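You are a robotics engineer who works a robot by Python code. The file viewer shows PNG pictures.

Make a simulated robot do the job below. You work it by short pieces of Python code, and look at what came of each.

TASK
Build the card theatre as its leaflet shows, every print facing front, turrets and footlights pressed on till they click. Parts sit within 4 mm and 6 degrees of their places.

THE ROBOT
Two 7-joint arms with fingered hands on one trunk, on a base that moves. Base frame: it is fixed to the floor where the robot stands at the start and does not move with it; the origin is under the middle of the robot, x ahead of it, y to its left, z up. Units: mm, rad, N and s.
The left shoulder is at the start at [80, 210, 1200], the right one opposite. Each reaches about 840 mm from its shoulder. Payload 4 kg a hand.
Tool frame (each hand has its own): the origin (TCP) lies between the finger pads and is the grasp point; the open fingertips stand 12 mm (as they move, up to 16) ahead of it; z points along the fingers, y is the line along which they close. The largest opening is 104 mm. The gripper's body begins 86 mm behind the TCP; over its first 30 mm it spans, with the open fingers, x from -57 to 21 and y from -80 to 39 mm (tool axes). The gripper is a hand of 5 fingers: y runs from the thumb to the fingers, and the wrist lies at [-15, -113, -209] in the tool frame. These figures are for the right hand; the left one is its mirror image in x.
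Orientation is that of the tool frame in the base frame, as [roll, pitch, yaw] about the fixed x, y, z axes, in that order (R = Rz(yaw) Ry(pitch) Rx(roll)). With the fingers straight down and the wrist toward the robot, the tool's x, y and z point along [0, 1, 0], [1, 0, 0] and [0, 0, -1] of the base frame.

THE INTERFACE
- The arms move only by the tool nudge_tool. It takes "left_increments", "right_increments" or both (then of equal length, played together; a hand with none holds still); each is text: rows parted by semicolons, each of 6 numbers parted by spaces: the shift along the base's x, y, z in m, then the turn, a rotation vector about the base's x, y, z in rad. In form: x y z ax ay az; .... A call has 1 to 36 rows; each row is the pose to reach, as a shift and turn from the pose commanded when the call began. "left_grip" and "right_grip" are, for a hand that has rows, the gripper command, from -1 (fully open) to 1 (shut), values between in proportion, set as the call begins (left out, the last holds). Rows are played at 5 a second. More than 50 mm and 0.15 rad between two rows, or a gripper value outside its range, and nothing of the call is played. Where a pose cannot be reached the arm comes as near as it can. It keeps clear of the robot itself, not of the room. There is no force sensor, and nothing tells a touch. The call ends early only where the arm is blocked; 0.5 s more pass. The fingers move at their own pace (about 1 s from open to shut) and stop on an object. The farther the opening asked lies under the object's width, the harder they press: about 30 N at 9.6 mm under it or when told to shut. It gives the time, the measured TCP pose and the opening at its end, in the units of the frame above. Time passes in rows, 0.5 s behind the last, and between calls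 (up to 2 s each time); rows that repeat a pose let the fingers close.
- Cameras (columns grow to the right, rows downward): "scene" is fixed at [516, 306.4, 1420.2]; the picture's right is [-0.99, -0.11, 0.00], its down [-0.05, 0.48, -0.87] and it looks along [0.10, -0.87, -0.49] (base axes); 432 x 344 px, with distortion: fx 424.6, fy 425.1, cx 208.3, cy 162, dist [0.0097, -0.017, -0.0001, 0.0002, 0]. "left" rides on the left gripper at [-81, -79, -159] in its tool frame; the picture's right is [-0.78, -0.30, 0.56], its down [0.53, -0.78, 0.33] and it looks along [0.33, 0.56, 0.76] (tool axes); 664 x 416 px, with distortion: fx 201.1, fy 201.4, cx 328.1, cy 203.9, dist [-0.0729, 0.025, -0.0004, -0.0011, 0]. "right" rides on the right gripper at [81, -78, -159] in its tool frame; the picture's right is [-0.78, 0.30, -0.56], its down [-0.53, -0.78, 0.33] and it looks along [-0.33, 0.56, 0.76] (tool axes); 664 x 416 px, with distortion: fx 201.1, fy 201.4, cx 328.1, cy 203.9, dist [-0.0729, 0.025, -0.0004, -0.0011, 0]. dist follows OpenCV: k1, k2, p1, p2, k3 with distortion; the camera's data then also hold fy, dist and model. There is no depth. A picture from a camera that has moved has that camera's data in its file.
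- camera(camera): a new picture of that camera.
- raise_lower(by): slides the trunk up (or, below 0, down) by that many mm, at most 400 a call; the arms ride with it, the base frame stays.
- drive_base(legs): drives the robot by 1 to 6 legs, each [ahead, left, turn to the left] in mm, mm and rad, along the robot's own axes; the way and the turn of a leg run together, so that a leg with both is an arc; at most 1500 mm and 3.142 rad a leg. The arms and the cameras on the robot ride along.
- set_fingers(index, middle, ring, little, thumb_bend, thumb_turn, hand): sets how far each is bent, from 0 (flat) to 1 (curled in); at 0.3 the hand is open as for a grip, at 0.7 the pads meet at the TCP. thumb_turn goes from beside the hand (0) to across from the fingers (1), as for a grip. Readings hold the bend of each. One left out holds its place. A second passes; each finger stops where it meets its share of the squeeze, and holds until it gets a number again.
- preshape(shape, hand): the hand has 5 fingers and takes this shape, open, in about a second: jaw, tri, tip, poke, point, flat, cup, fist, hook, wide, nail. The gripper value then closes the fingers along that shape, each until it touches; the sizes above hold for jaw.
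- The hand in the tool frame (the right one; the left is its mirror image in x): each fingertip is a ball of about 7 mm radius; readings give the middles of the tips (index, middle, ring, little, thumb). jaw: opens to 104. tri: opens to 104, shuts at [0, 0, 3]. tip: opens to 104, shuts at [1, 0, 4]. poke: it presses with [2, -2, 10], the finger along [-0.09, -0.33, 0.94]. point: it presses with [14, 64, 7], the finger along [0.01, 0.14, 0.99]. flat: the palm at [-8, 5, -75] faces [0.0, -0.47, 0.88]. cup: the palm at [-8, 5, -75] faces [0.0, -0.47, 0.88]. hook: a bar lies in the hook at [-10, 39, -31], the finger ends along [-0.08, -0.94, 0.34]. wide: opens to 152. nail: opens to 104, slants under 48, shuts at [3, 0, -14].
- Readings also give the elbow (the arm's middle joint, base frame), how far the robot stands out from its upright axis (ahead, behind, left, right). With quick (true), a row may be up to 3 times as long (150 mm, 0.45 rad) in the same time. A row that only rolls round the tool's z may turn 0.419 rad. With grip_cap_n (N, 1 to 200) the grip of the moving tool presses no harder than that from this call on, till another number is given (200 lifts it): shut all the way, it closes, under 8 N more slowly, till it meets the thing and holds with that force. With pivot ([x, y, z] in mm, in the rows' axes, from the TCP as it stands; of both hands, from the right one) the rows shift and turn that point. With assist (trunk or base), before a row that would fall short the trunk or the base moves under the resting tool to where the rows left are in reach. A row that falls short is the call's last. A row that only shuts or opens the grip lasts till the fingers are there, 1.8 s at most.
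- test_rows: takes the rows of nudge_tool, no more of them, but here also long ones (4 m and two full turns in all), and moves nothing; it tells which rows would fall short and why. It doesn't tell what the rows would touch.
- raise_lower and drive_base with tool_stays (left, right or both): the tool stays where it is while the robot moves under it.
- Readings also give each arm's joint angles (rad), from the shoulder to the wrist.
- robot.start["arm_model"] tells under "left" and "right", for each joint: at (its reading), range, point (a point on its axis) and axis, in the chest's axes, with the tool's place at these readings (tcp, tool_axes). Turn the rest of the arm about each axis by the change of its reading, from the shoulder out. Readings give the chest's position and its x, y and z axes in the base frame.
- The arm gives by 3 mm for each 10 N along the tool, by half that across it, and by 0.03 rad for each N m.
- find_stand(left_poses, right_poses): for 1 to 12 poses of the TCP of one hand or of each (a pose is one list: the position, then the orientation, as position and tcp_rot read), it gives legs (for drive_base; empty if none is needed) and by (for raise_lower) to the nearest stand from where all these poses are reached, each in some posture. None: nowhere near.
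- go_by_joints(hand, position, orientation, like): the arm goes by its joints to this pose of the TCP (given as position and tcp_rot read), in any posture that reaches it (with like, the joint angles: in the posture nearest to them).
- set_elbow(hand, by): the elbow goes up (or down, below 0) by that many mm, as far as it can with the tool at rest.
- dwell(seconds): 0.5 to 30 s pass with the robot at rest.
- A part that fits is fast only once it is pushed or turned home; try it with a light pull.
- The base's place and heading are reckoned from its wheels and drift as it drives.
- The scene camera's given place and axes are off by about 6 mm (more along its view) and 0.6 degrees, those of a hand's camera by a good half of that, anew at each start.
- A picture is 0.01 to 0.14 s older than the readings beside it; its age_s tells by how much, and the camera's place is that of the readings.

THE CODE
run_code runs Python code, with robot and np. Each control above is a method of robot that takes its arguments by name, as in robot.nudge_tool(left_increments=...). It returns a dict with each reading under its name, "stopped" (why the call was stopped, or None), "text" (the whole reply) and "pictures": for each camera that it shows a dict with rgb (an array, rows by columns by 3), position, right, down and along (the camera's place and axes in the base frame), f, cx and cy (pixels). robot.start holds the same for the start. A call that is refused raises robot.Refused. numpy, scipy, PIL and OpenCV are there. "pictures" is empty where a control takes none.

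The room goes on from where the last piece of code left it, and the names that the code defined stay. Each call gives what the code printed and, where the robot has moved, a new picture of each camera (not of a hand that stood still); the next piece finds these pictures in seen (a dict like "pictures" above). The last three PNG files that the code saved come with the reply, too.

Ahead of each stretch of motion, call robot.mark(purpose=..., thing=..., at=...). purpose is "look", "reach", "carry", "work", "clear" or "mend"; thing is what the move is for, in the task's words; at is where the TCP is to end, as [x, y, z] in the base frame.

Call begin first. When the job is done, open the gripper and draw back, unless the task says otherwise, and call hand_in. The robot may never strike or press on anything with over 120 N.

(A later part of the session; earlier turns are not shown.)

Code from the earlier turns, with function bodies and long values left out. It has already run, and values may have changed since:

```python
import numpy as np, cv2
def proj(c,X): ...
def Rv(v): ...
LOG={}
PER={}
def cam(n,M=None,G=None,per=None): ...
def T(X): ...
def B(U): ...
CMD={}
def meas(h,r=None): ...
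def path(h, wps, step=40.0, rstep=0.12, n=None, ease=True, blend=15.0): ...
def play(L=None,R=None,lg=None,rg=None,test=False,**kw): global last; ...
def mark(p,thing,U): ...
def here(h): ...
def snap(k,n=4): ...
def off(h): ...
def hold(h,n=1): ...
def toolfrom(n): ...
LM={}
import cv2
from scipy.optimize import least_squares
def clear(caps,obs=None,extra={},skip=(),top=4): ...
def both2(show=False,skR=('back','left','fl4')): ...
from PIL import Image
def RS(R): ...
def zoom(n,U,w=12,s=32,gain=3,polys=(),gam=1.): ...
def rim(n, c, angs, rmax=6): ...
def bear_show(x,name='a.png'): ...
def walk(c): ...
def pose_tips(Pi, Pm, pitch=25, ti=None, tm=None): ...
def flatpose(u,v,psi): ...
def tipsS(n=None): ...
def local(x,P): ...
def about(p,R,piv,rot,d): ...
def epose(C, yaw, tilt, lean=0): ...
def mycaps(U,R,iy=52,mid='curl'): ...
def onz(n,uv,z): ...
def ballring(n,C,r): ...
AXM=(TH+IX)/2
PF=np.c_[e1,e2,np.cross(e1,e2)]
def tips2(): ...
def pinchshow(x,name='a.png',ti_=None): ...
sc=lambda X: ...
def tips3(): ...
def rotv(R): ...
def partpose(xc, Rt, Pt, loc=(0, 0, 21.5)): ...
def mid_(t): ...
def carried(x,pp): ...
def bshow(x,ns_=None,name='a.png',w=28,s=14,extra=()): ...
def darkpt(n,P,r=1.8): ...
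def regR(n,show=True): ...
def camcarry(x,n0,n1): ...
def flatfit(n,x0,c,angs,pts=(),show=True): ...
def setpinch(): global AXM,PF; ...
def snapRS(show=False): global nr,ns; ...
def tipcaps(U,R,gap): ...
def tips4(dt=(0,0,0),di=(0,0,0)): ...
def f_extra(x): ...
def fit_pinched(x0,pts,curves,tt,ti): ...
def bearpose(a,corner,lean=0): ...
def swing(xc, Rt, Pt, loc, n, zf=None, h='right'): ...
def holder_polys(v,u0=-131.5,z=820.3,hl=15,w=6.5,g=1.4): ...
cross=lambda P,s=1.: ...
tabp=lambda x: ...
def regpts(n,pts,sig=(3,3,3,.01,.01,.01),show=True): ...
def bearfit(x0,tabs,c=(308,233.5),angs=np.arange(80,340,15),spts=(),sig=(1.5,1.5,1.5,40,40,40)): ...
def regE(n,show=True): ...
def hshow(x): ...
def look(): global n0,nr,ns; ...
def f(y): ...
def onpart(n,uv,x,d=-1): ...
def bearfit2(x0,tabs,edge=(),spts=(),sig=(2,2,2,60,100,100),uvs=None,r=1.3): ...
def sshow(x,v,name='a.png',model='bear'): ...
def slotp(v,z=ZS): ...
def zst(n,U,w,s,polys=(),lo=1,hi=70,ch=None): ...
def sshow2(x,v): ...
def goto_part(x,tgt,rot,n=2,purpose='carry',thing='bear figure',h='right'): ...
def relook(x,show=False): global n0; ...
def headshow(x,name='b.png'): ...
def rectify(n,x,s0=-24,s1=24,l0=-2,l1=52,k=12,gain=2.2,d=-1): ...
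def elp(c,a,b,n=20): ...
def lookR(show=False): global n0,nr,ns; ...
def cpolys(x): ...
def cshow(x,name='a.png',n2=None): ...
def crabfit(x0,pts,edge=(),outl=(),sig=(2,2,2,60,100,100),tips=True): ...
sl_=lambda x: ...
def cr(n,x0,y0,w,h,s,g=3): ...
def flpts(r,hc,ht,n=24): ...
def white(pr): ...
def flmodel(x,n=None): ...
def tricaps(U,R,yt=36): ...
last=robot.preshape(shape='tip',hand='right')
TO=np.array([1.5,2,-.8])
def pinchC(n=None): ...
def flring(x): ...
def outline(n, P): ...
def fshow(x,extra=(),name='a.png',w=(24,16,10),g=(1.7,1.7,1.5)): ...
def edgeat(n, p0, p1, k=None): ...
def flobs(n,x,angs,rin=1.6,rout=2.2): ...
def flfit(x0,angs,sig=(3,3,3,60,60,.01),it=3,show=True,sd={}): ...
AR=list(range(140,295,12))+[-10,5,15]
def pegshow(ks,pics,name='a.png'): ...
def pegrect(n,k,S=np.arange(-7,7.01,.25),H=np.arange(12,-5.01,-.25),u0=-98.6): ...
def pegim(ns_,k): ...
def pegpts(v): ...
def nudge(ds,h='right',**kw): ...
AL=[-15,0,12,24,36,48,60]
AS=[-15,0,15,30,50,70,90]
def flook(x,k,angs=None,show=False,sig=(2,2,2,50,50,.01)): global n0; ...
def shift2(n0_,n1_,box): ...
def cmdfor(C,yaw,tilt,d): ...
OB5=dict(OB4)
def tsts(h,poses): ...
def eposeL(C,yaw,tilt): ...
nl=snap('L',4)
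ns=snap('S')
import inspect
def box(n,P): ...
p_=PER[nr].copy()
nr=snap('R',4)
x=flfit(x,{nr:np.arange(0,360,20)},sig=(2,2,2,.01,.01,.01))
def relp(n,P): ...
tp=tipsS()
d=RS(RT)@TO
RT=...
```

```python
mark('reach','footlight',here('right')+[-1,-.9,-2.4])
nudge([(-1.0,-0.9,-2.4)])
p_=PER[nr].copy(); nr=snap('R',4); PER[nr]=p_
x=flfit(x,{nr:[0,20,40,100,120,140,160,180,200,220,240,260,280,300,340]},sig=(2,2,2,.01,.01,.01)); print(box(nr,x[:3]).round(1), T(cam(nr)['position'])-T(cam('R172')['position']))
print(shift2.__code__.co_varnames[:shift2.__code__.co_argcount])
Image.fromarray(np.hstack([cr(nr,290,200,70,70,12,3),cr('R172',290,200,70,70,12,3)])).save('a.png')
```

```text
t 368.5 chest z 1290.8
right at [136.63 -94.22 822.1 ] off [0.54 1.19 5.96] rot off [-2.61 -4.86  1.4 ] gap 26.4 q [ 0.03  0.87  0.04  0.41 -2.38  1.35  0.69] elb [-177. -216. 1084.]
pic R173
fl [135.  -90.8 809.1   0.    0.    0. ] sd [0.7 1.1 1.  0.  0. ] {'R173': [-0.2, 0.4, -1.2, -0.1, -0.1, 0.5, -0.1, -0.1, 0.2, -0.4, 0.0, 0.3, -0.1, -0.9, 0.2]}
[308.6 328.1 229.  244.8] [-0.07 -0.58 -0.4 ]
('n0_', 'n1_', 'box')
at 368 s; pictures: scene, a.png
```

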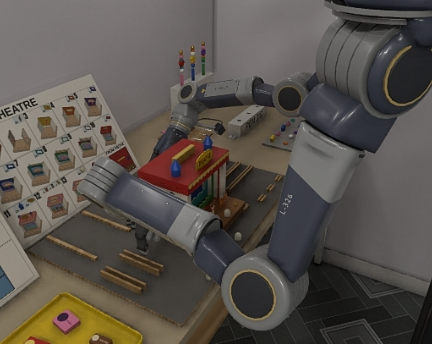

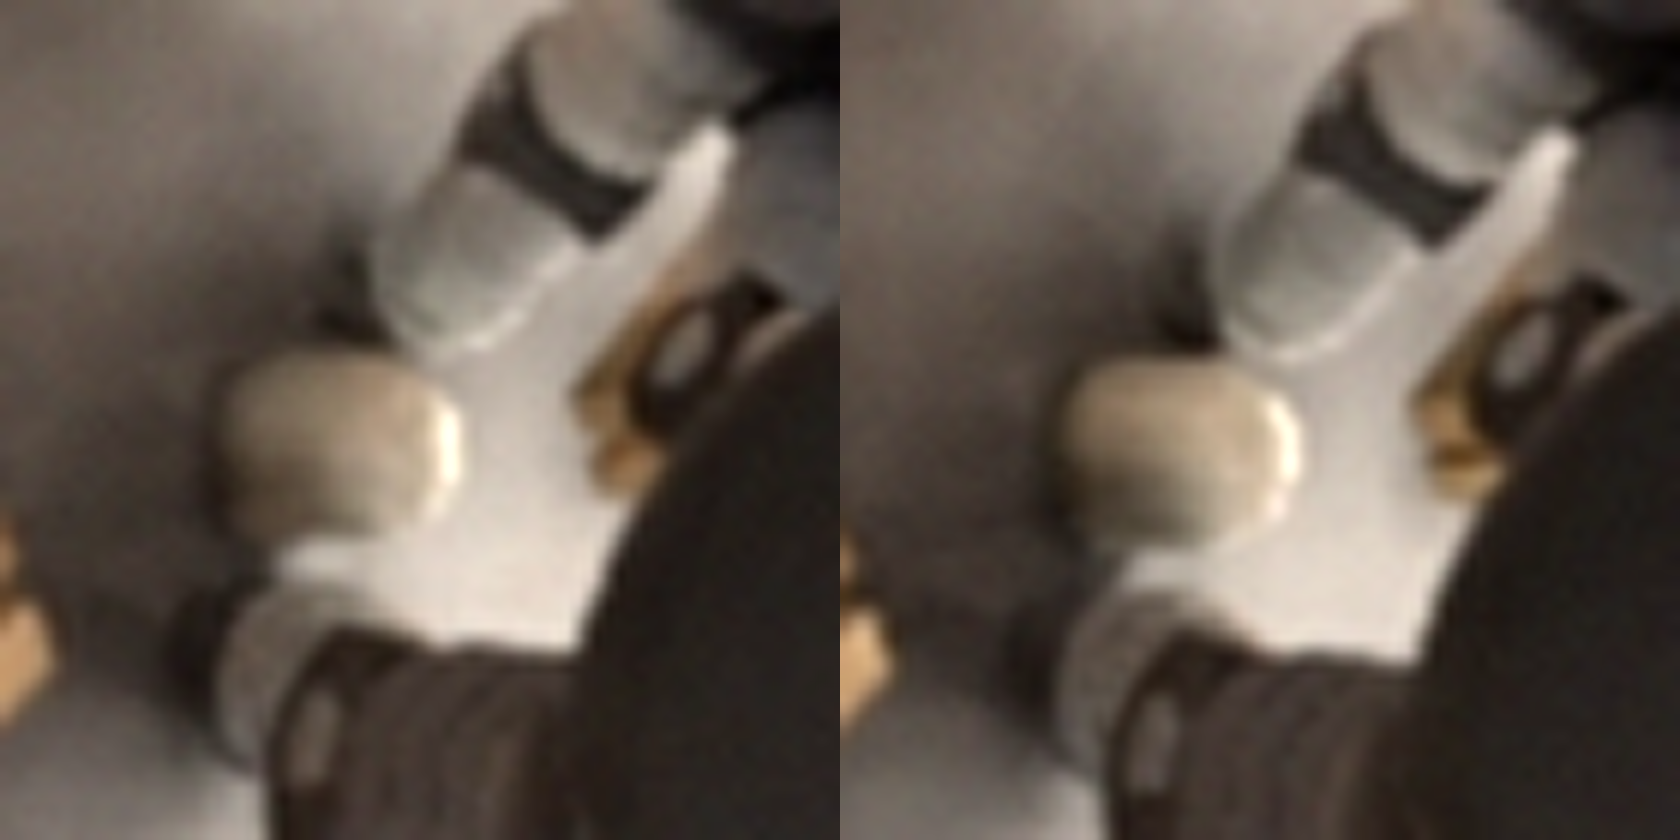

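```python
print(T(cam('R172')['position'])-T(cam('R171')['position']))
mark('reach','footlight',here('right')+[-1.5,-1.6,3.5])
nudge([(-0.3,-0.4,3.5),(-1.5,-1.6,3.5)])
p_=PER[nr].copy(); nr=snap('R',4); PER[nr]=p_
x=flfit(x,{nr:[0,20,40,100,120,140,160,180,200,220,240,260,280,300,340]},sig=(2,2,2,.01,.01,.01)); print(box(nr,x[:3]).round(1), T(cam(nr)['position'])-T(cam('R172')['position']))
Image.fromarray(np.hstack([cr(nr,290,200,70,70,12,3),cr('R168',290,200,70,70,12,3)])).save('a.png')
```

```text
[ -0.72  -0.11 -16.6 ]
t 369.4 chest z 1290.7
right at [134.   -95.19 820.4 ] off [-0.6   1.82  0.76] rot off [-5.25  0.52  4.41] gap 21.0 q [ 0.04  0.86  0.04  0.44 -2.38  1.37  0.71] elb [-179. -215. 1078.]
pic R174
fl [132.7 -92.3 808.9   0.    0.    0. ] sd [0.8 1.2 1.  0.  0. ] {'R174': [0.0, 0.1, 0.2, -0.0, -0.2, 0.6, 0.2, -0.3, 0.5, -0.2, 0.2, 0.3, -0.3, 0.2, -0.1]}
[309.6 328.9 229.  244.7] [-2.77 -3.11 -0.  ]
at 369 s; pictures: scene, right, a.png
```

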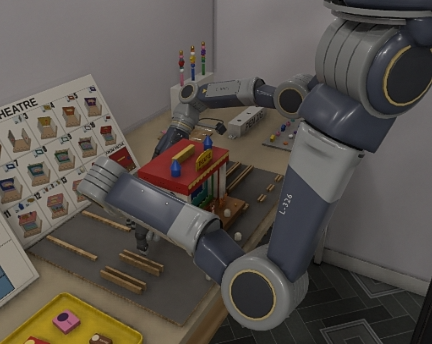

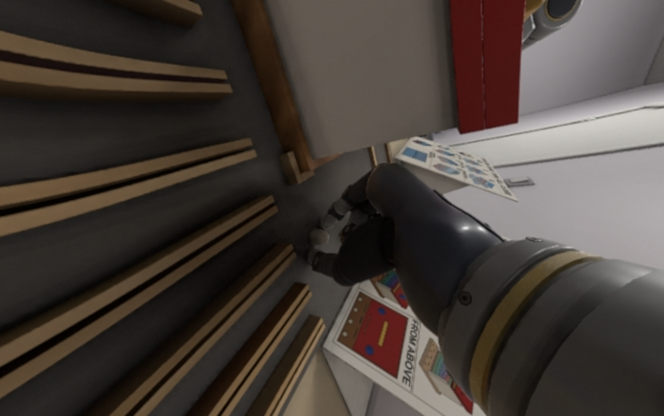

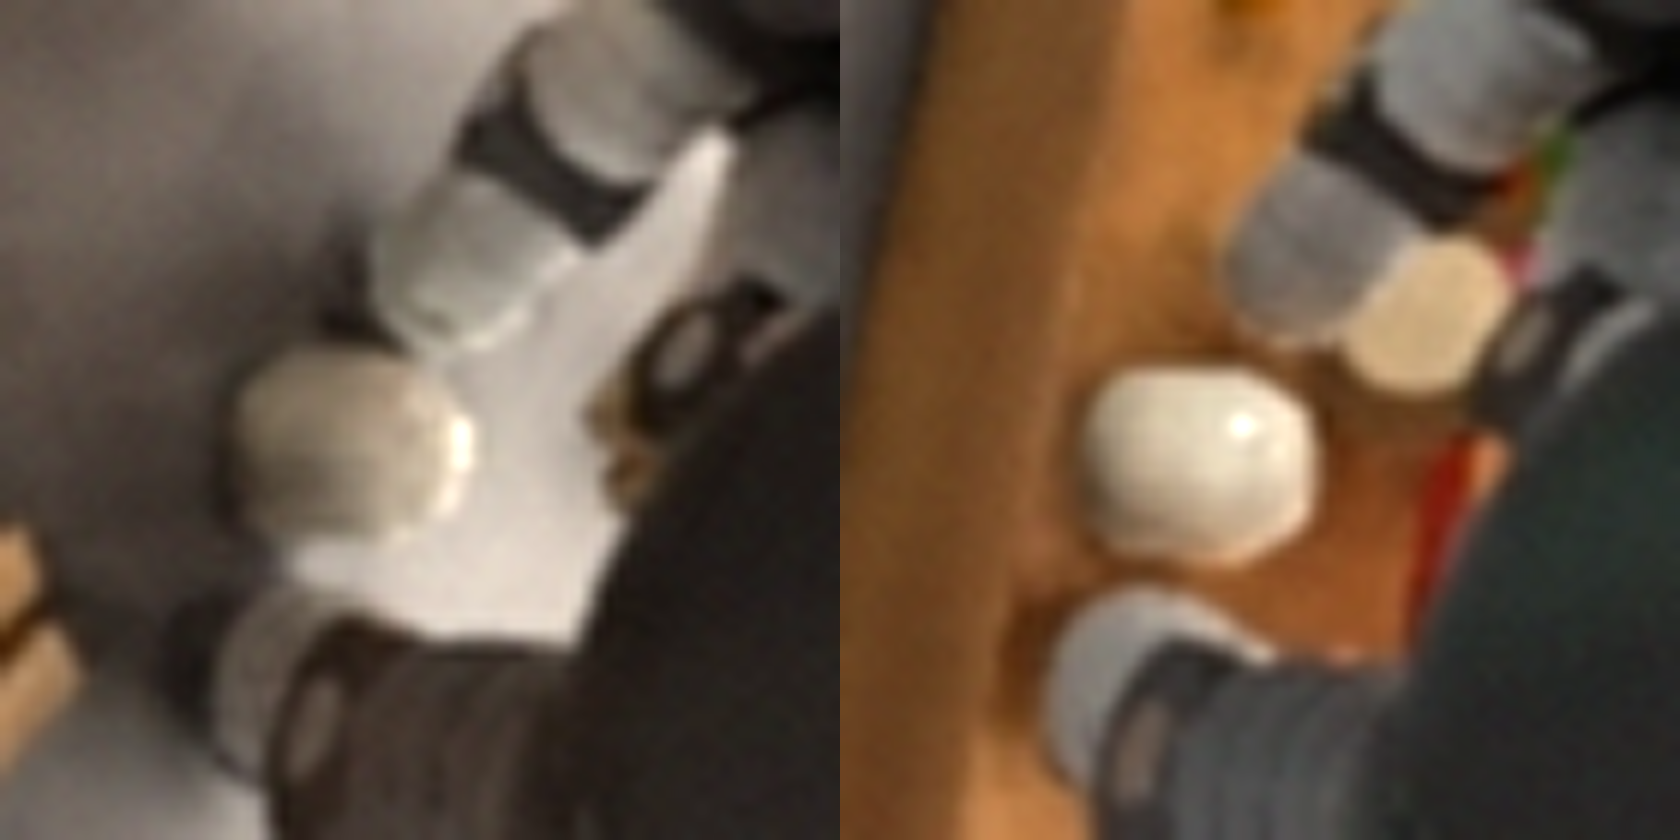

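```python
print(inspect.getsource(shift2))
def eccs(n0_,n1_,bx):
    x0,y0,w,h=bx; g=lambda n:cv2.GaussianBlur(np.log(np.asarray(LOG[n]['rgb'],np.float32).sum(2)+30),(0,0),.8)
    a,b=g(n0_),g(n1_); W=np.array([[1,0,x0],[0,1,y0]],np.float32)
    cc,W=cv2.findTransformECC(a[y0:y0+h,x0:x0+w],b,W,cv2.MOTION_TRANSLATION,(3,100,1e-6),None,1); return (W[:,2]-[x0,y0]).round(2),round(cc,3)
for nm,bx in dict(rackA=(255,188,25,30),rackB=(275,238,22,28),block=(275,145,35,40),rackC=(290,278,25,25),fl=(305,228,16,19),flR=(320,231,12,13),index=(322,208,14,16),thumb=(308,250,16,14)).items():
    print(nm,[eccs('R172',n_,bx) for n_ in('R173','R174')])
print(last['right_fingertips'],last['right_bend'])
```

```text
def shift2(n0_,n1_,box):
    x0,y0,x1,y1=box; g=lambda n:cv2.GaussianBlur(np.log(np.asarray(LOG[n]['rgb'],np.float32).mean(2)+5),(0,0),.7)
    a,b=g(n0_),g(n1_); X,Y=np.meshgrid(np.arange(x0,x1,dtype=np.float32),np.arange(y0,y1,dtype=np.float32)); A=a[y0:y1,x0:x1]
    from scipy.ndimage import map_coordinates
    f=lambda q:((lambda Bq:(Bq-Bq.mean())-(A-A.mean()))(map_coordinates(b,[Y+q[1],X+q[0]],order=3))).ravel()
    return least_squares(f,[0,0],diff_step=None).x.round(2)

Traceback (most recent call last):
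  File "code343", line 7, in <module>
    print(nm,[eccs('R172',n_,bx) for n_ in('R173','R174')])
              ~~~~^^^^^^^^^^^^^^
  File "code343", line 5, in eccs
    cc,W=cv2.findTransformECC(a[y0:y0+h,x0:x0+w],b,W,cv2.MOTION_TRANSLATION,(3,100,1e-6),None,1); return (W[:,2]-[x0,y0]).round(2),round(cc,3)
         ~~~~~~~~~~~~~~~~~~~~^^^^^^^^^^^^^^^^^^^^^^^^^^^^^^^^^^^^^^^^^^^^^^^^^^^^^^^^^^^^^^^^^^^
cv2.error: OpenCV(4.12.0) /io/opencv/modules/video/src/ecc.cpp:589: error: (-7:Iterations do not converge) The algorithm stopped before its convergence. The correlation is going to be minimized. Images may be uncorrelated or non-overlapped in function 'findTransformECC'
at 369 s; pictures: none, as the robot has not moved
```

```python
for nm,bx in dict(rackA=(255,188,25,30),rackB=(275,238,22,28),block=(275,145,35,40),rackC=(290,278,25,25),fl=(305,228,16,19),flR=(320,231,12,13),index=(322,208,14,16),thumb=(308,250,16,14)).items():
    print(nm,[shift2('R172',n_,(bx[0],bx[1],bx[0]+bx[2],bx[1]+bx[3])) for n_ in('R173','R174')])
print(last['right_fingertips'],last['right_bend'])
Image.fromarray(np.vstack([np.hstack([cr(n_,250,185,110,110,8,3.5) for n_ in('R172','R174')])])).save('a.png')
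```

```text
rackA [array([ 0.55, -0.69]), array([3.31, 2.18])]
rackB [array([ 0.18, -0.47]), array([2.34, 1.42])]
block [array([ 0.45, -0.4 ]), array([2.3 , 2.76])]
rackC [array([ 0.18, -0.61]), array([2.03, 0.55])]
fl [array([ 0.18, -0.53]), array([ 0.66, -0.66])]
flR [array([0.52, 0.25]), array([1.13, 0.07])]
index [array([ 0.18, -0.46]), array([-0.14, -0.19])]
thumb [array([ 0.14, -0.4 ]), array([-0.01, -0.92])]
[[-0.5, 19.6, 4.7], [-9.8, -3.4, -48.0], [-25.6, -7.2, -55.6], [-35.9, -7.6, -62.0], [-1.3, -19.6, 3.7]] [0.59, 0.93, 0.95, 0.96, 0.62, 1.0]
at 369 s; pictures: a.png
```

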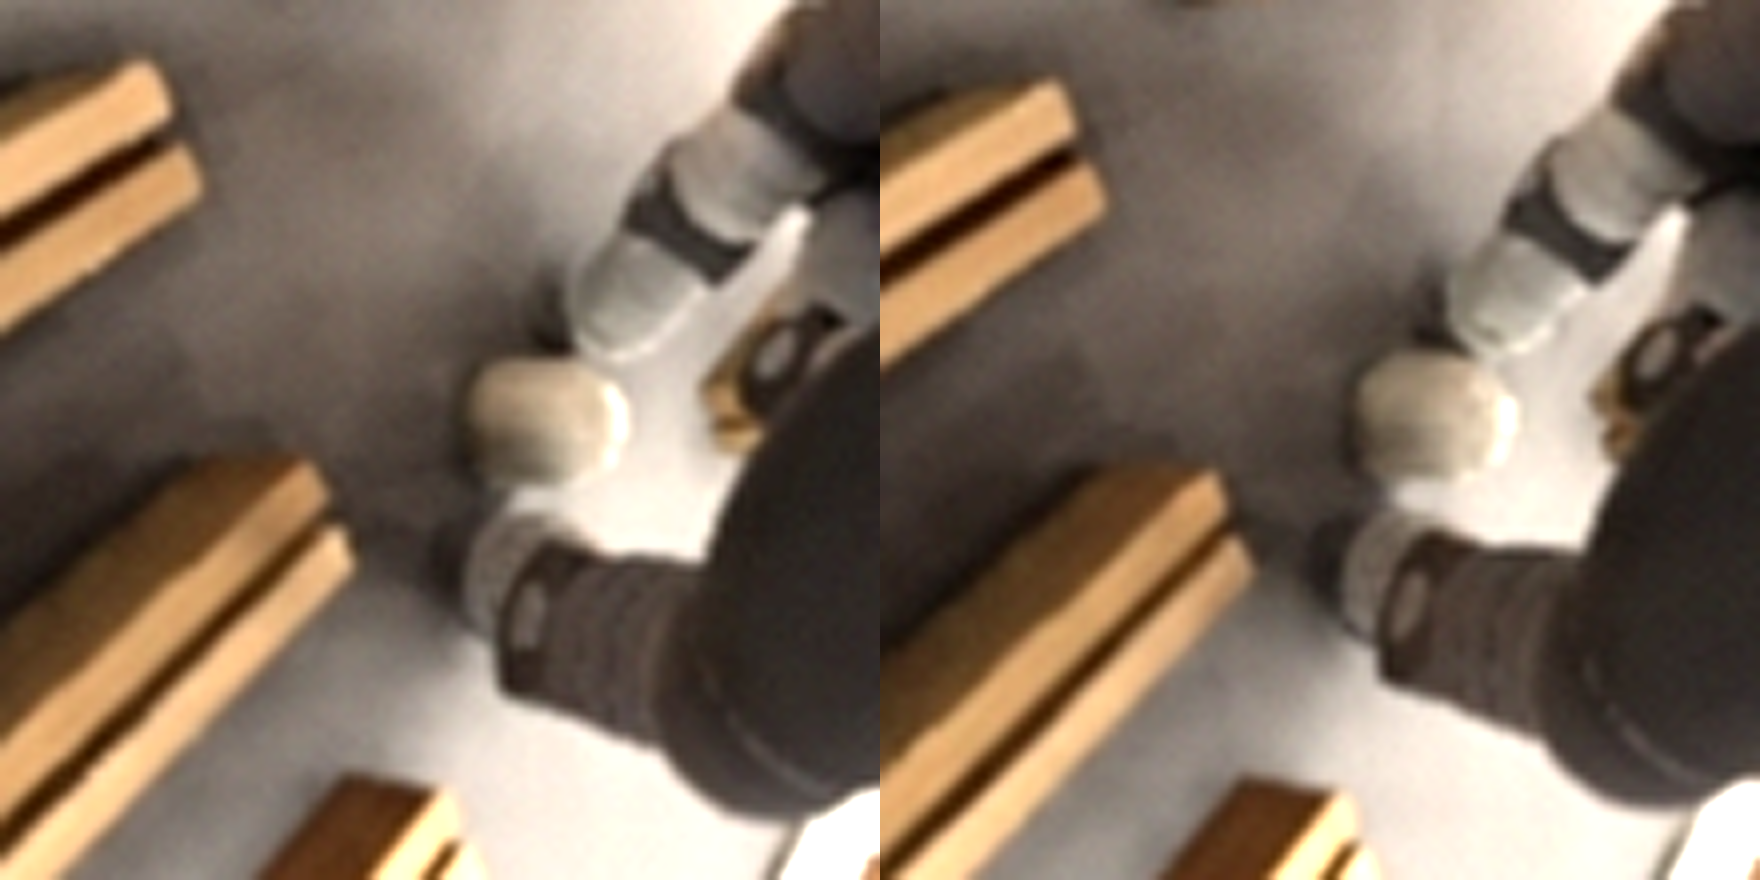

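```python
def onz(n,uv,z):
    s=least_squares(lambda y:proj(cam(n),B(np.r_[y,z]))-uv,[100,-100]); return np.r_[s.x,z]
pts=dict(rackA=((268,202),826),rackB=((288,250),826),block=((292,165),822),rackC=((303,287),826),fl=((318,237.5),819),far=((340,237),822))
for nm,(uv,z) in pts.items():
    P=onz('R172',np.array(uv,float),z); print(nm,P.round(0),[(proj(cam(n_),B(P))-uv).round(2) for n_ in('R173','R174')])
print(shift2('R172','R174',(335,230,343,243)),shift2('R172','R174',(400,260,440,300)),shift2('R172','R174',(500,280,560,330)))
nr2=snap('R',8); PER[nr2]=PER[nr].copy()
Image.fromarray(np.hstack([zst(n_,onz(n_,np.array([319.,238]),819),20,22,[],lo=1,hi=90) for n_ in('R172',nr2)])).save('a.png')
```

```text
rackA [  75. -140.  826.] [array([ 0.71, -0.66]), array([5.03, 1.8 ])]
rackB [ 114. -140.  826.] [array([ 0.52, -0.67]), array([4.22, 0.57])]
block [  60. -100.  822.] [array([ 0.56, -0.52]), array([3.73, 2.21])]
rackC [ 149. -141.  826.] [array([ 0.37, -0.7 ]), array([ 3.64, -0.25])]
fl [132. -95. 819.] [array([ 0.29, -0.53]), array([2.83, 0.64])]
far [152. -64. 822.] [array([ 0.17, -0.46]), array([2.17, 0.55])]
[-0.82  2.33] [0.05 0.04] [ 0.08 -0.06]
pic R175
at 369 s; pictures: a.png
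```

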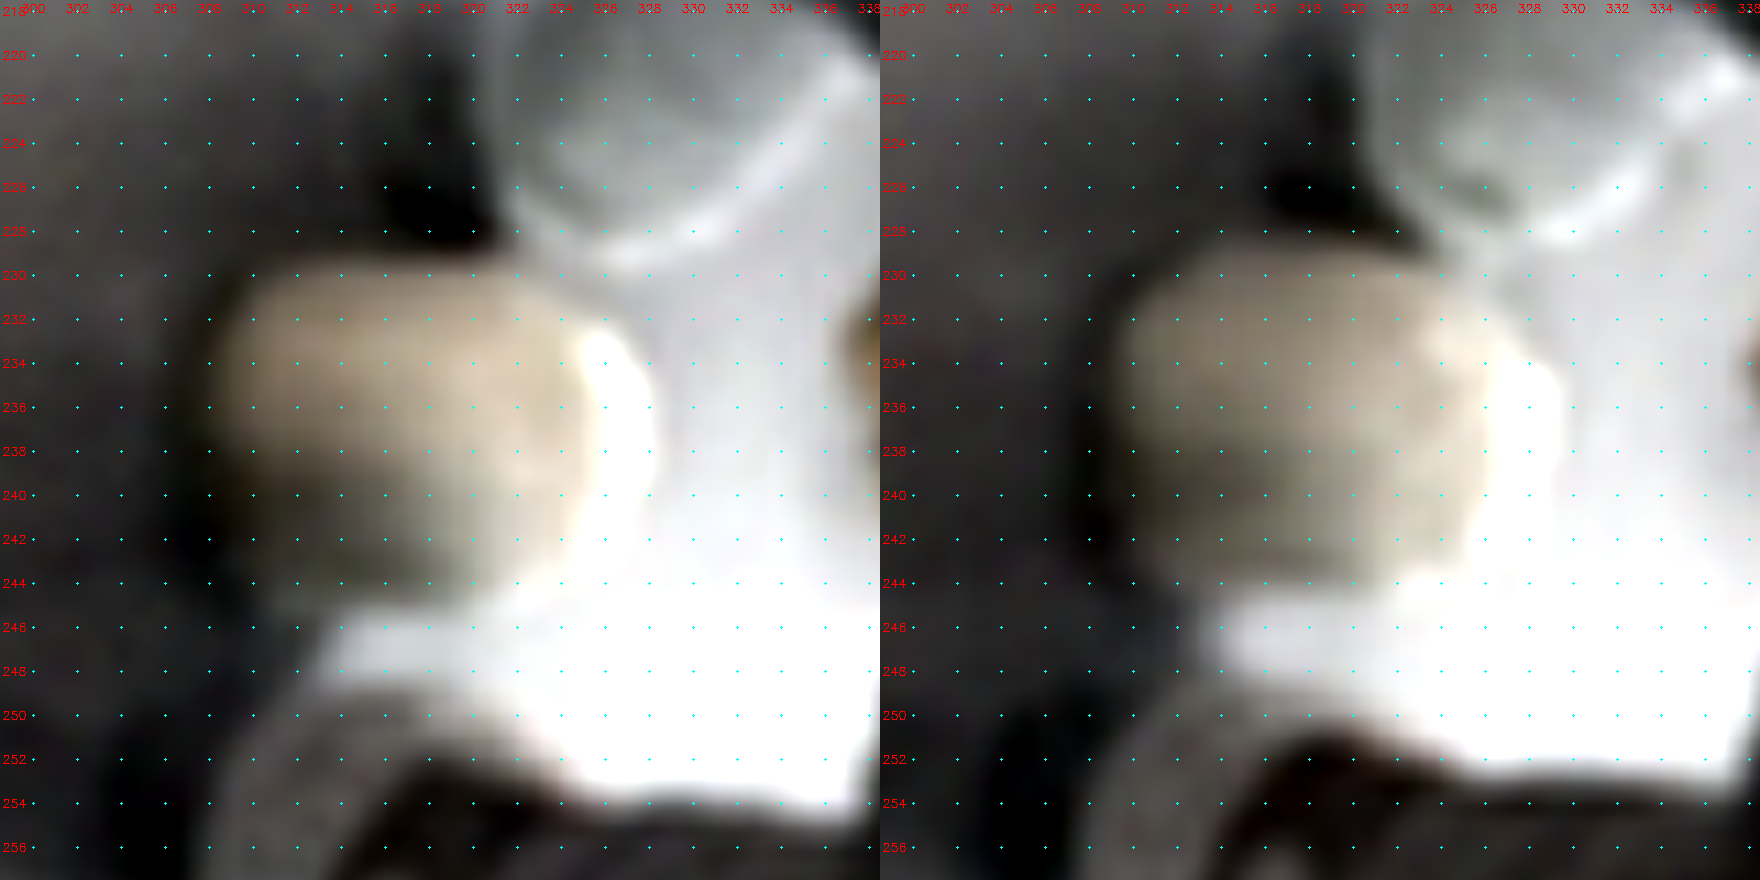

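```python
mark('reach','footlight',here('right')+[-.6,-.2,-.7])
nudge([(-0.6,-0.2,-0.7)])
play(R=hold('right'),rg=1,grip_cap_n=16)
print(last['right_fingertips'],last['right_bend'])
p_=PER[nr].copy(); nr=snap('R',4); PER[nr]=p_
x=flfit(x,{nr:[0,20,140,160,180,200,220,240,260,280,340]},sig=(2,2,2,.01,.01,.01)); print(box(nr,x[:3]).round(1))
Image.fromarray(np.hstack([cr(nr,290,200,70,70,12,3),cr('R169',290,200,70,70,12,3)])).save('a.png')
```

```text
t 370.1 chest z 1290.7
right at [134.05 -96.04 820.5 ] off [0.06 1.17 1.56] rot off [-7.59 -2.86  2.65] gap 27.3 q [ 0.04  0.85  0.04  0.45 -2.38  1.37  0.7 ] elb [-179. -219. 1077.]
t 371.2 chest z 1290.7
right at [132.99 -95.64 822.  ] off [-1.    1.57  3.06] rot off [-3.56 -0.87  1.84] gap 8.0 q [ 0.04  0.85  0.04  0.45 -2.38  1.37  0.71] elb [-179. -219. 1077.]
[[1.6, 12.3, 3.9], [-9.5, -3.4, -47.3], [-25.6, -7.2, -55.6], [-35.9, -7.6, -62.0], [-0.4, -12.9, 2.9]] [0.65, 0.93, 0.95, 0.96, 0.67, 1.0]
pic R176
fl [134.2 -93.8 809.5   0.    0.    0. ] sd [0.8 1.3 1.1 0.  0. ] {'R176': [0.0, -0.1, 0.7, 0.1, -0.3, -0.0, -0.1, 0.1, 0.1, -0.0, 0.1]}
[309.2 328.6 230.6 246.3]
at 371 s; pictures: scene, right, a.png
```

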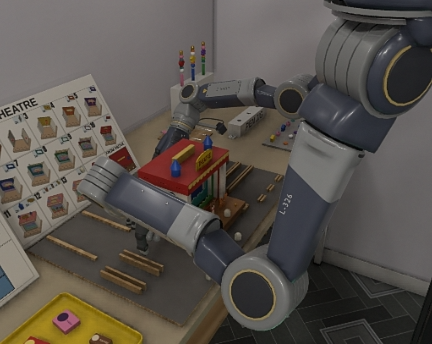

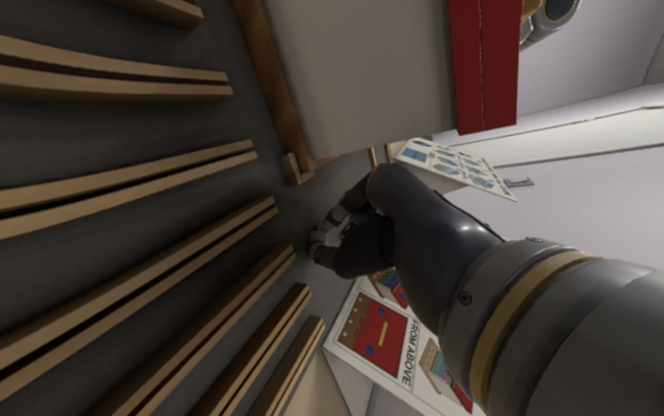

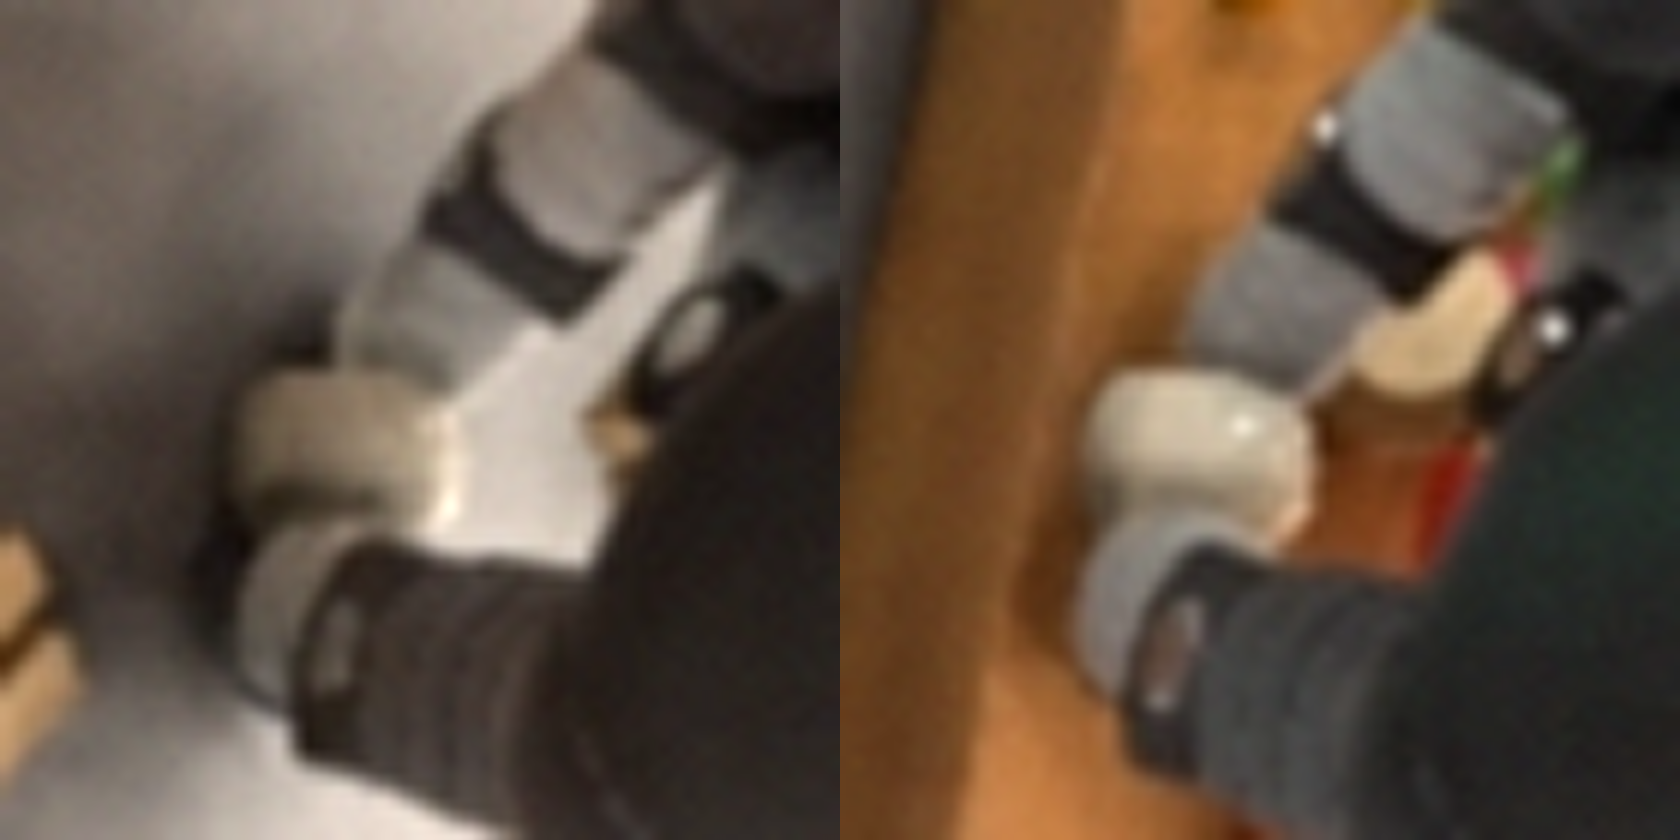

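```python
LM.pop('fl4',None)
dOff=np.array([1.2,1.3,3.4])
U0=here('right'); R0=CMD['right'][1]
WP=[((133,-100,848),116),((128,-148,860),114),((20,-175,874),98),((-100,-150,874),82),((-116,-85,866),76),((-98.5,-65.8,852),76)]
W=[cmdfor(C,yw,26,dOff) for C,yw in WP]; W[0]=(U0+[0,-3,24],R0)
P4=path('right',W,step=38,rstep=.1,blend=18)
print(len(P4))
for p,R in P4:
    U=T(p)+dOff+RS(R)@TO; Cc=U+RS(R)@AXM
    caps=tipcaps(U,R,12)
    print(Cc.round(0),clear(caps,OB5,skip=('mat','table'),top=3),clear([(Cc-[0,0,2],Cc+[0,0,1],7.6,7.6)],OB5,top=1))
print(tsts('right',P4))
```

```text
13
[134. -97. 837.] [(8.4, 'wallR', 'palm'), (11.2, 'roof', 'palm'), (16.7, 'green', 'i3')] [(15.8, 'mat', 'i1')]
[ 131. -125.  852.] [(20.5, 'roof', 'palm'), (23.8, 'rack', 'i1'), (24.2, 'wallR', 'i3')] [(22.7, 'rack', 'i1')]
[ 117. -151.  861.] [(26.3, 'rack', 'i1'), (30.1, 'roof', 'm3'), (36.3, 'wallR', 'm3')] [(24.6, 'rack', 'i1')]
[  83. -159.  866.] [(29.5, 'roof', 'r2'), (30.1, 'rack', 't1'), (34.6, 'wallR', 'r2')] [(28.2, 'rack', 'i1')]
[  49. -168.  870.] [(34.5, 'rack', 't1'), (36.4, 'roof', 'r2'), (41.7, 'wallR', 'r2')] [(32.6, 'rack', 'i1')]
[  15. -174.  874.] [(38.2, 'rack', 't1'), (41.3, 'roof', 'r2'), (46.5, 'wallR', 'm3')] [(36.4, 'rack', 'i1')]
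[ -20. -167.  874.] [(31.8, 'roof', 'm3'), (36.9, 'wallR', 'm3'), (38.2, 'rack', 't1')] [(36.4, 'rack', 'i1')]
[ -54. -160.  874.] [(24.9, 'roof', 'r2'), (31.2, 'wallR', 'r2'), (38.2, 'rack', 't1')] [(36.4, 'rack', 'i1')]
[ -89. -152.  874.] [(28.2, 'roof', 'l2'), (35.0, 'wallR', 'r2'), (42.1, 'rack', 'i1')] [(40.3, 'rack', 'i1')]
[-106. -127.  871.] [(18.7, 'roof', 'l2'), (24.9, 'wallR', 'l1'), (35.5, 'stage', 'i1')] [(40.9, 'stage', 'i1')]
[-114.  -92.  867.] [(21.7, 'roof', 'l2'), (24.4, 'wallR', 'l1'), (24.8, 'peg4', 'i1')] [(24.6, 'stage', 'i1')]
[-106.  -74.  858.] [(12.5, 'peg4', 'i1'), (15.4, 'roof', 'l2'), (17.3, 'stage', 't1')] [(11.2, 'peg4', 'i1')]
[-99. -66. 852.] [(8.3, 'fs3', 'i1'), (9.1, 'peg4', 't1'), (9.6, 'roof', 'l2')] [(3.9, 'peg4', 'i1')]
right hand would fall short: row 1, 2, 3, 4, 5, 6, 7, 8, 9, 10, 11, 12, 13 (row 1: joint 4 at its end (1 is at the shoulder); short by 798.0 mm and 0.0 rad; no clear posture reaches the last pose from here; it does with the base 318.0 mm ahead and -318.0 to th
at 371 s; pictures: scene
```

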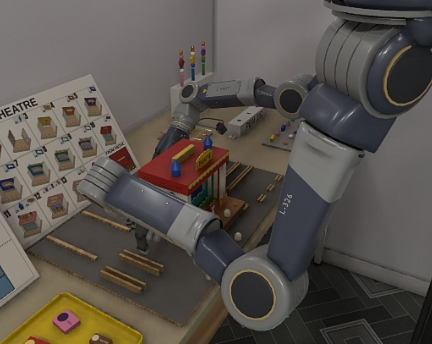

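```python
print(tsts('right',[(T(p),R) for p,R in P4]))
```

```text
every row is in reach
at 371 s; pictures: scene
```

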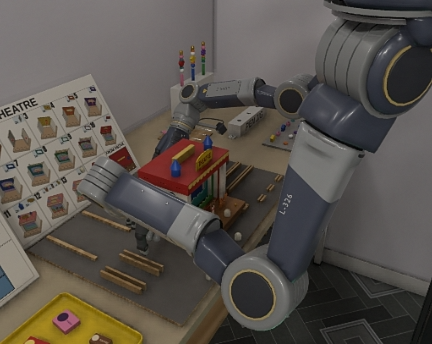

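```python
P4=path('right',W,step=30,rstep=.1,blend=18)
P4=[(B(U0+[0,0,6]),R0)]+P4
pl=T(P4[-1][0]); pm=T(P4[-2][0]); P4=P4[:-1]+[(B(pl+(pm-pl)*.3+[0,0,1]),P4[-1][1]),P4[-1]]
mark('carry','footlight',pl)
play(R=P4)
print(last['right_fingertips'][0],last['right_fingertips'][4])
PER[nr]=PER['R169'].copy()
LMs=dict(LM); pg4=LM.pop('peg4')
both2(True)
Image.fromarray(np.hstack([cr(nr,280,190,80,80,7,2),zoom(nl,(-98.5,-65.8,846),w=20,s=14,gain=1.6)[:560,:560],zoom(ns,(-98.5,-65.8,846),w=14,s=20,gain=1.6)[:560,:560]])).save('b.png')
```

```text
t 375.4 chest z 1289.3
right at [-101.3   -68.92  854.7 ] off [-2.17  0.11  2.95] rot off [-5.91  2.27  0.48] gap 7.2 q [-0.04 -0.29 -0.16  1.92 -2.7   1.02  1.73] elb [-499. -218. 1008.]
[2.3, 11.1, 3.6] [-7.5, -11.0, 2.3]
pic L149
pic R177
pic S132
L149 per [ 0.57 -0.89 -0.54  1.83  1.54 -0.89] fl1:2/0.9 fl2:2/0.3 peg1:2/0.2 peg2:2/0.2 front:8/0.3 left:3/0.3
R177 per [ 1.67  1.28  0.31 -2.64  3.41 -0.04] fl1:2/1.5 fl2:2/0.9 peg1:2/0.1 peg2:2/0.3 front:8/0.2
at 375 s; pictures: scene, right, b.png
```

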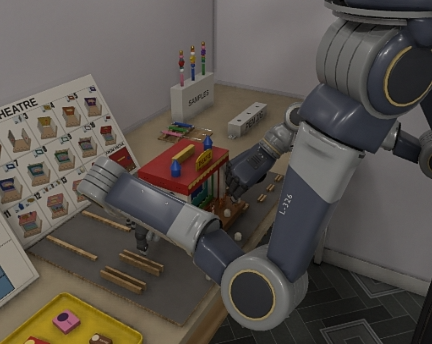

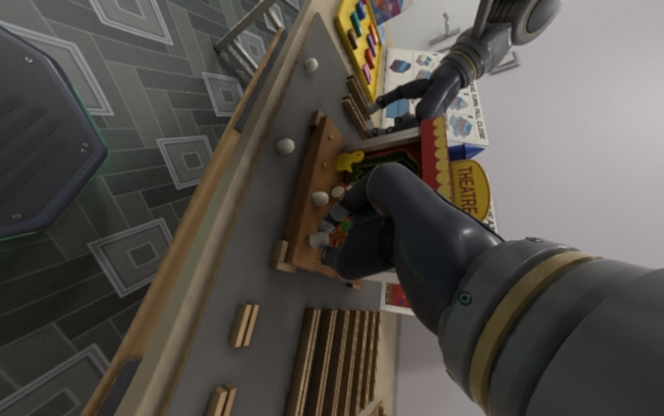

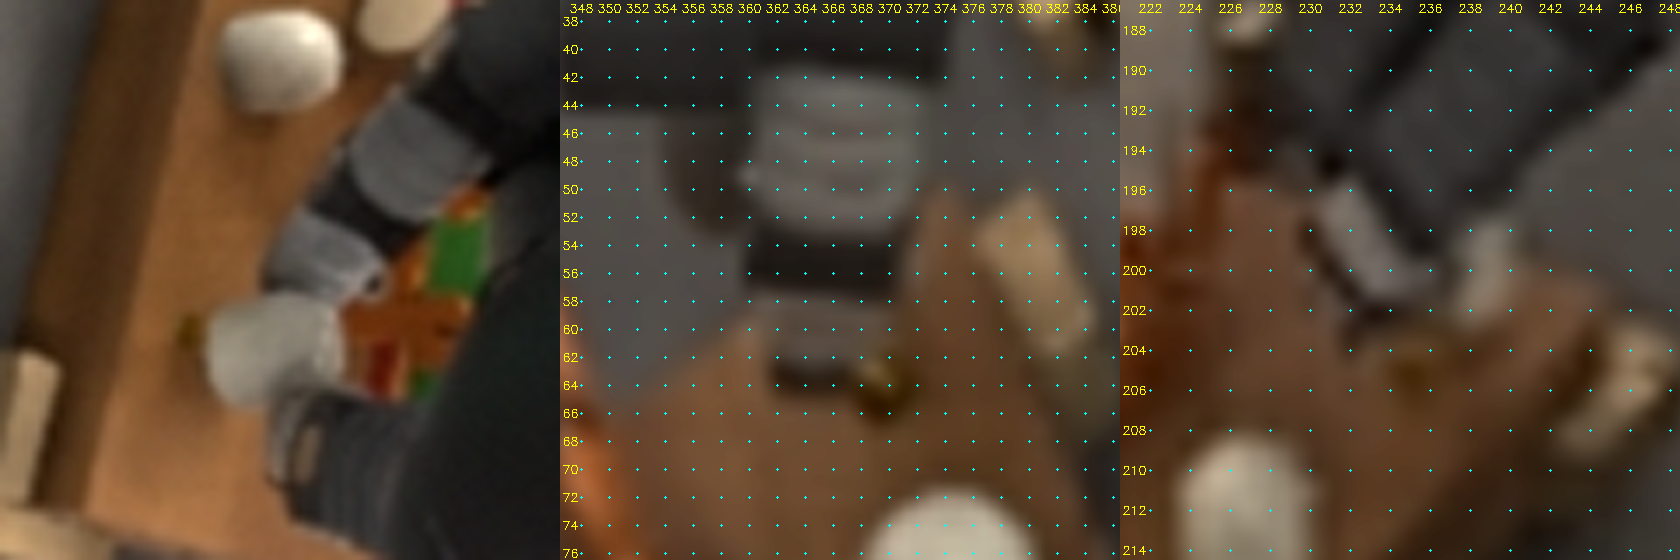

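```python
r_=robot.camera(camera='right'); print(r_['text'][:200]); print(r_.get('right_fingertips'))
tp=tipsS(); pT,RT=toolfrom(nr); d=RS(RT)@TO; print((tp[[0,4]]+d).round(1))
Image.fromarray(np.vstack([np.hstack([zst(nr,(-100,-67,848),22,20,[ballring(nr,tp[0]+d,7),ballring(nr,tp[4]+d,7.5),outline(nr,pegpts(-65.8))],lo=1,hi=99),zst(nr,(-100,-67,848),22,20,[],lo=1,hi=99)]),np.hstack([zst(ns,(-100,-67,848),11,40,[ballring(ns,tp[0]+d,7),ballring(ns,tp[4]+d,7.5),outline(ns,pegpts(-65.8))],lo=1,hi=99),zst(nl,(-100,-67,848),20,22,[ballring(nl,tp[0]+d,7),ballring(nl,tp[4]+d,7.5),outline(nl,pegpts(-65.8))],lo=1,hi=99)])])).save('a.png')
```

```text
taken
None
[[-98.2 -56.8 852.3]
 [-95.5 -80.2 857.7]]
at 375 s; pictures: a.png
```

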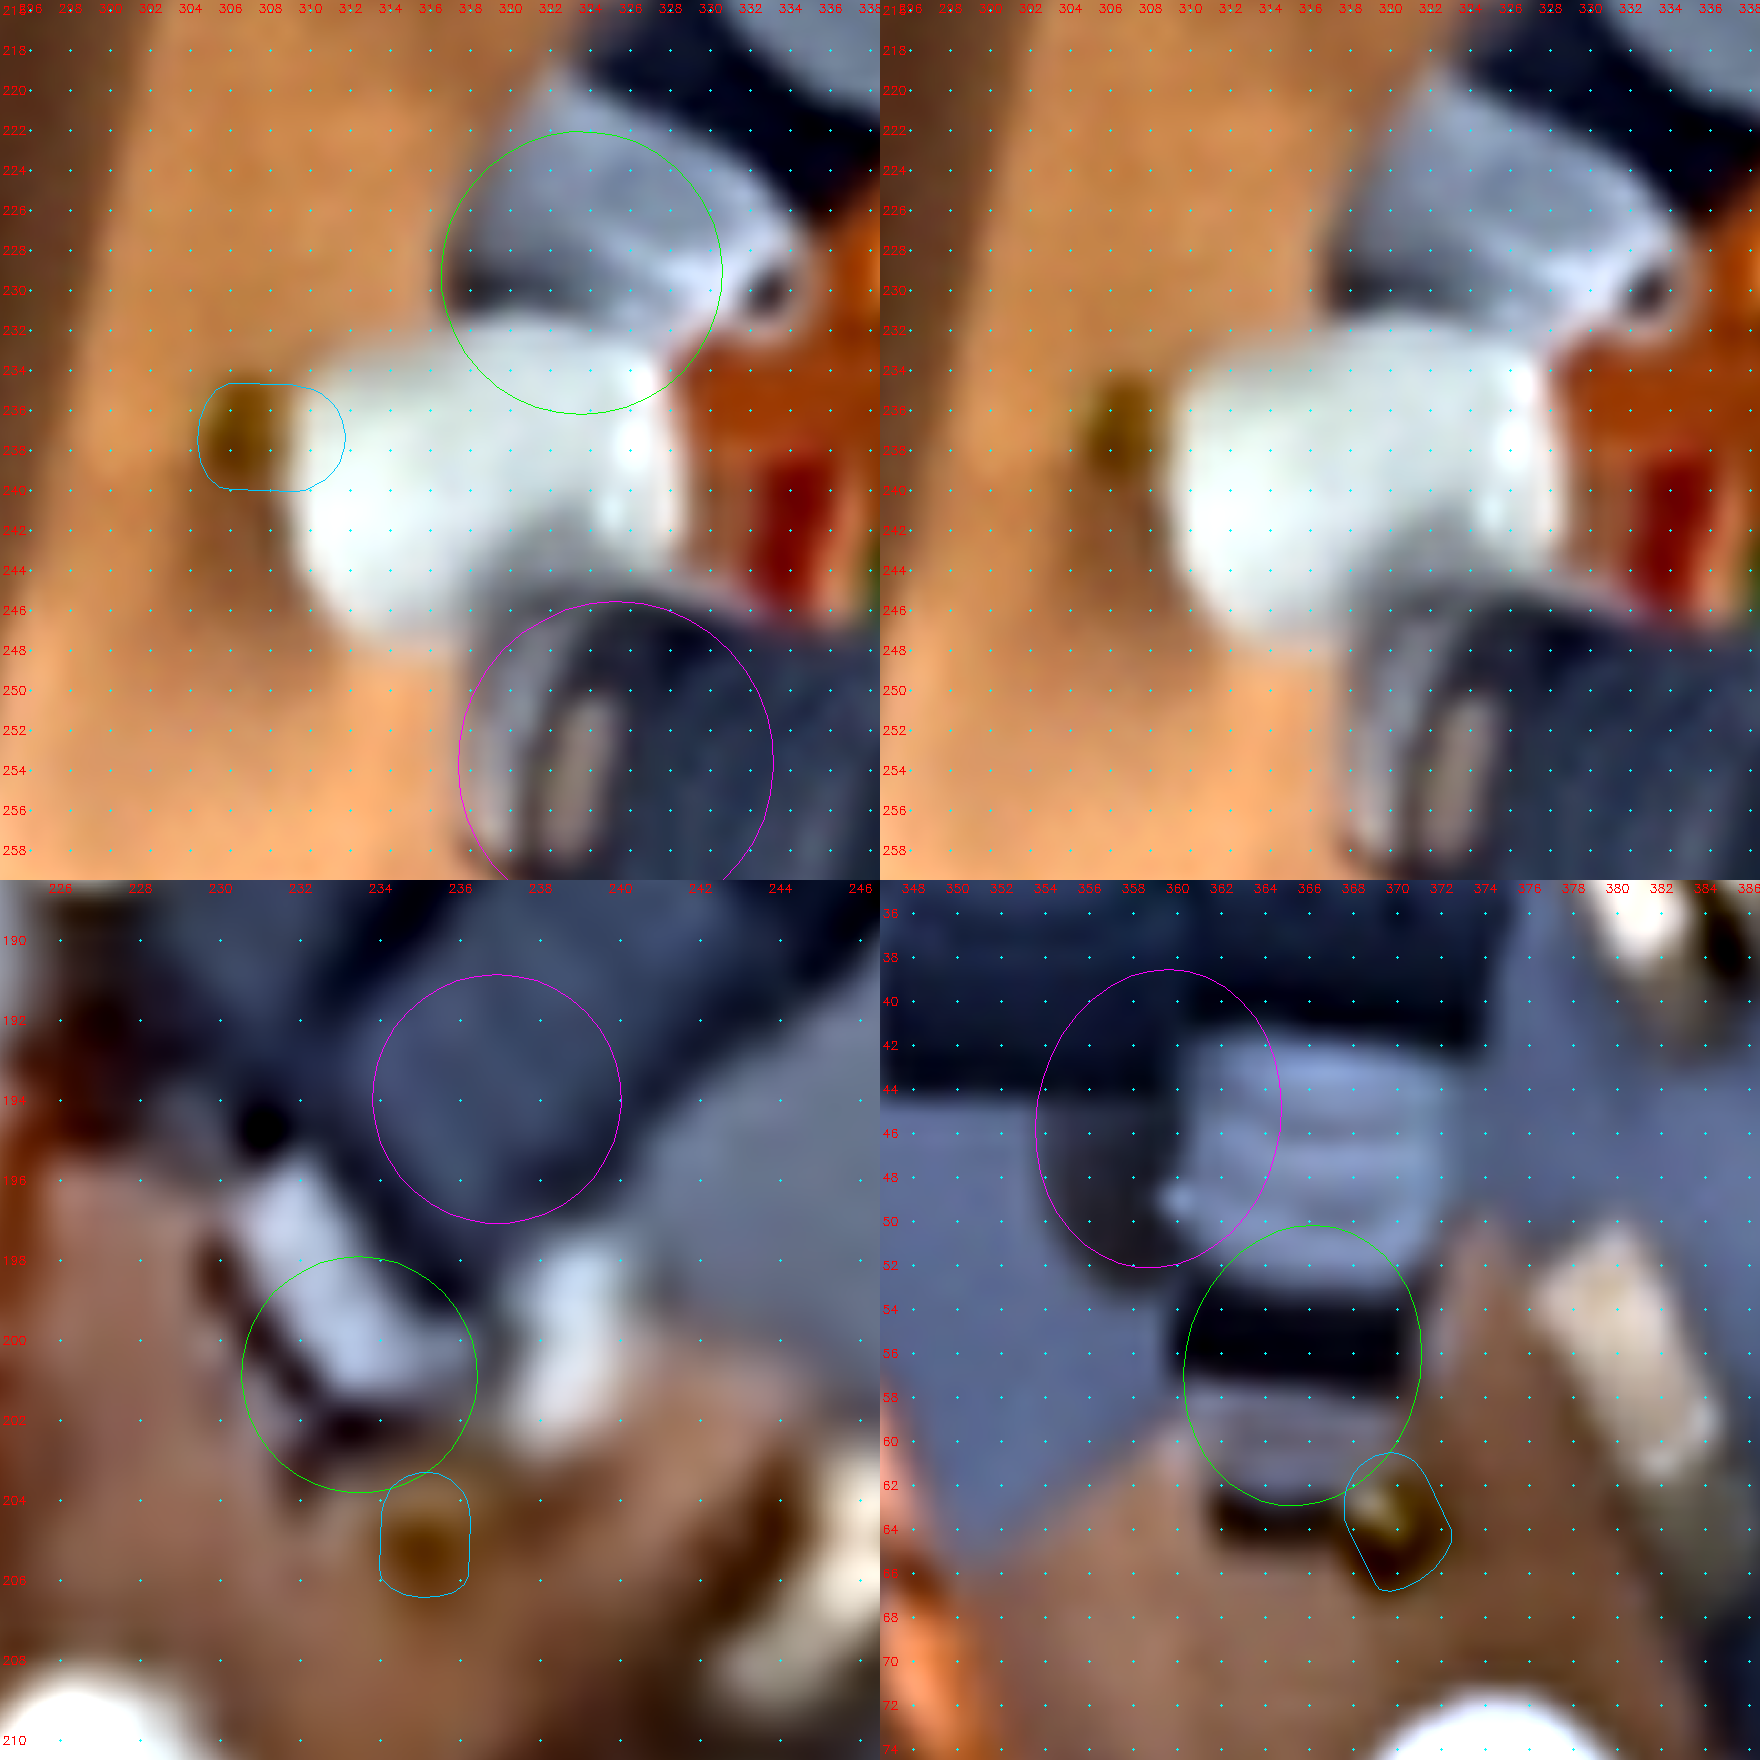

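```python
nr_=snap('R',8); PER[nr_]=PER[nr].copy(); nr=nr_; ns=snap('S',8) if 'n' in snap.__code__.co_varnames or snap.__code__.co_argcount>1 else ns
print(AR,AL,AS)
x=flfit([-100,-68,845,0,0,0],{nr:[100,115,130,145,160,175,190,205,220,235,250,-30,-15,0,15],ns:[-30,-10,10,30,50]},sig=(4,4,4,250,250,.01),sd={'S':.6},it=4)
tp=tipsS('R177'); pT,RT=toolfrom('R177'); d=RS(RT)@TO
Rf=Rv(x[3:6]/1000)
for i in(0,4):
    q=Rf.T@(tp[i]+d-x[:3]); print(i,q.round(1),np.hypot(*q[:2]).round(1))
Image.fromarray(np.vstack([np.hstack([zst(nr,(-100,-67,848),22,20,[outline(nr,flring(x))],lo=1,hi=99),zst(nr,(-100,-67,848),22,20,[],lo=1,hi=99)]),np.hstack([zst(ns,(-100,-67,848),11,40,[outline(ns,flring(x))],lo=1,hi=99),zst(nl,(-100,-67,848),20,22,[outline(nl,flring(x))],lo=1,hi=99)])])).save('a.png')
```

```text
pic R178
pic S133
[140, 152, 164, 176, 188, 200, 212, 224, 236, 248, 260, 272, 284, -10, 5, 15] [-15, 0, 12, 24, 36, 48, 60] [-15, 0, 15, 30, 50, 70, 90]
fl [ -96.6  -68.5  842.1 -169.6  -33.5   -0. ] sd [  1.3   0.5   0.9  87.9 129.4] {'R178': [0.4, 0.2, 0.2, 0.1, 0.3, 0.2, 0.3, 0.4, 0.2, 0.2, 0.1, 0.9, 0.3, 0.3, 0.6], 'S133': [-1.0, -0.7, -0.5, -0.9, 0.5]}
0 [-1.2  9.8 12.1] 9.9
4 [  1.6 -14.2  13.3] 14.3
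at 375 s; pictures: a.png
```

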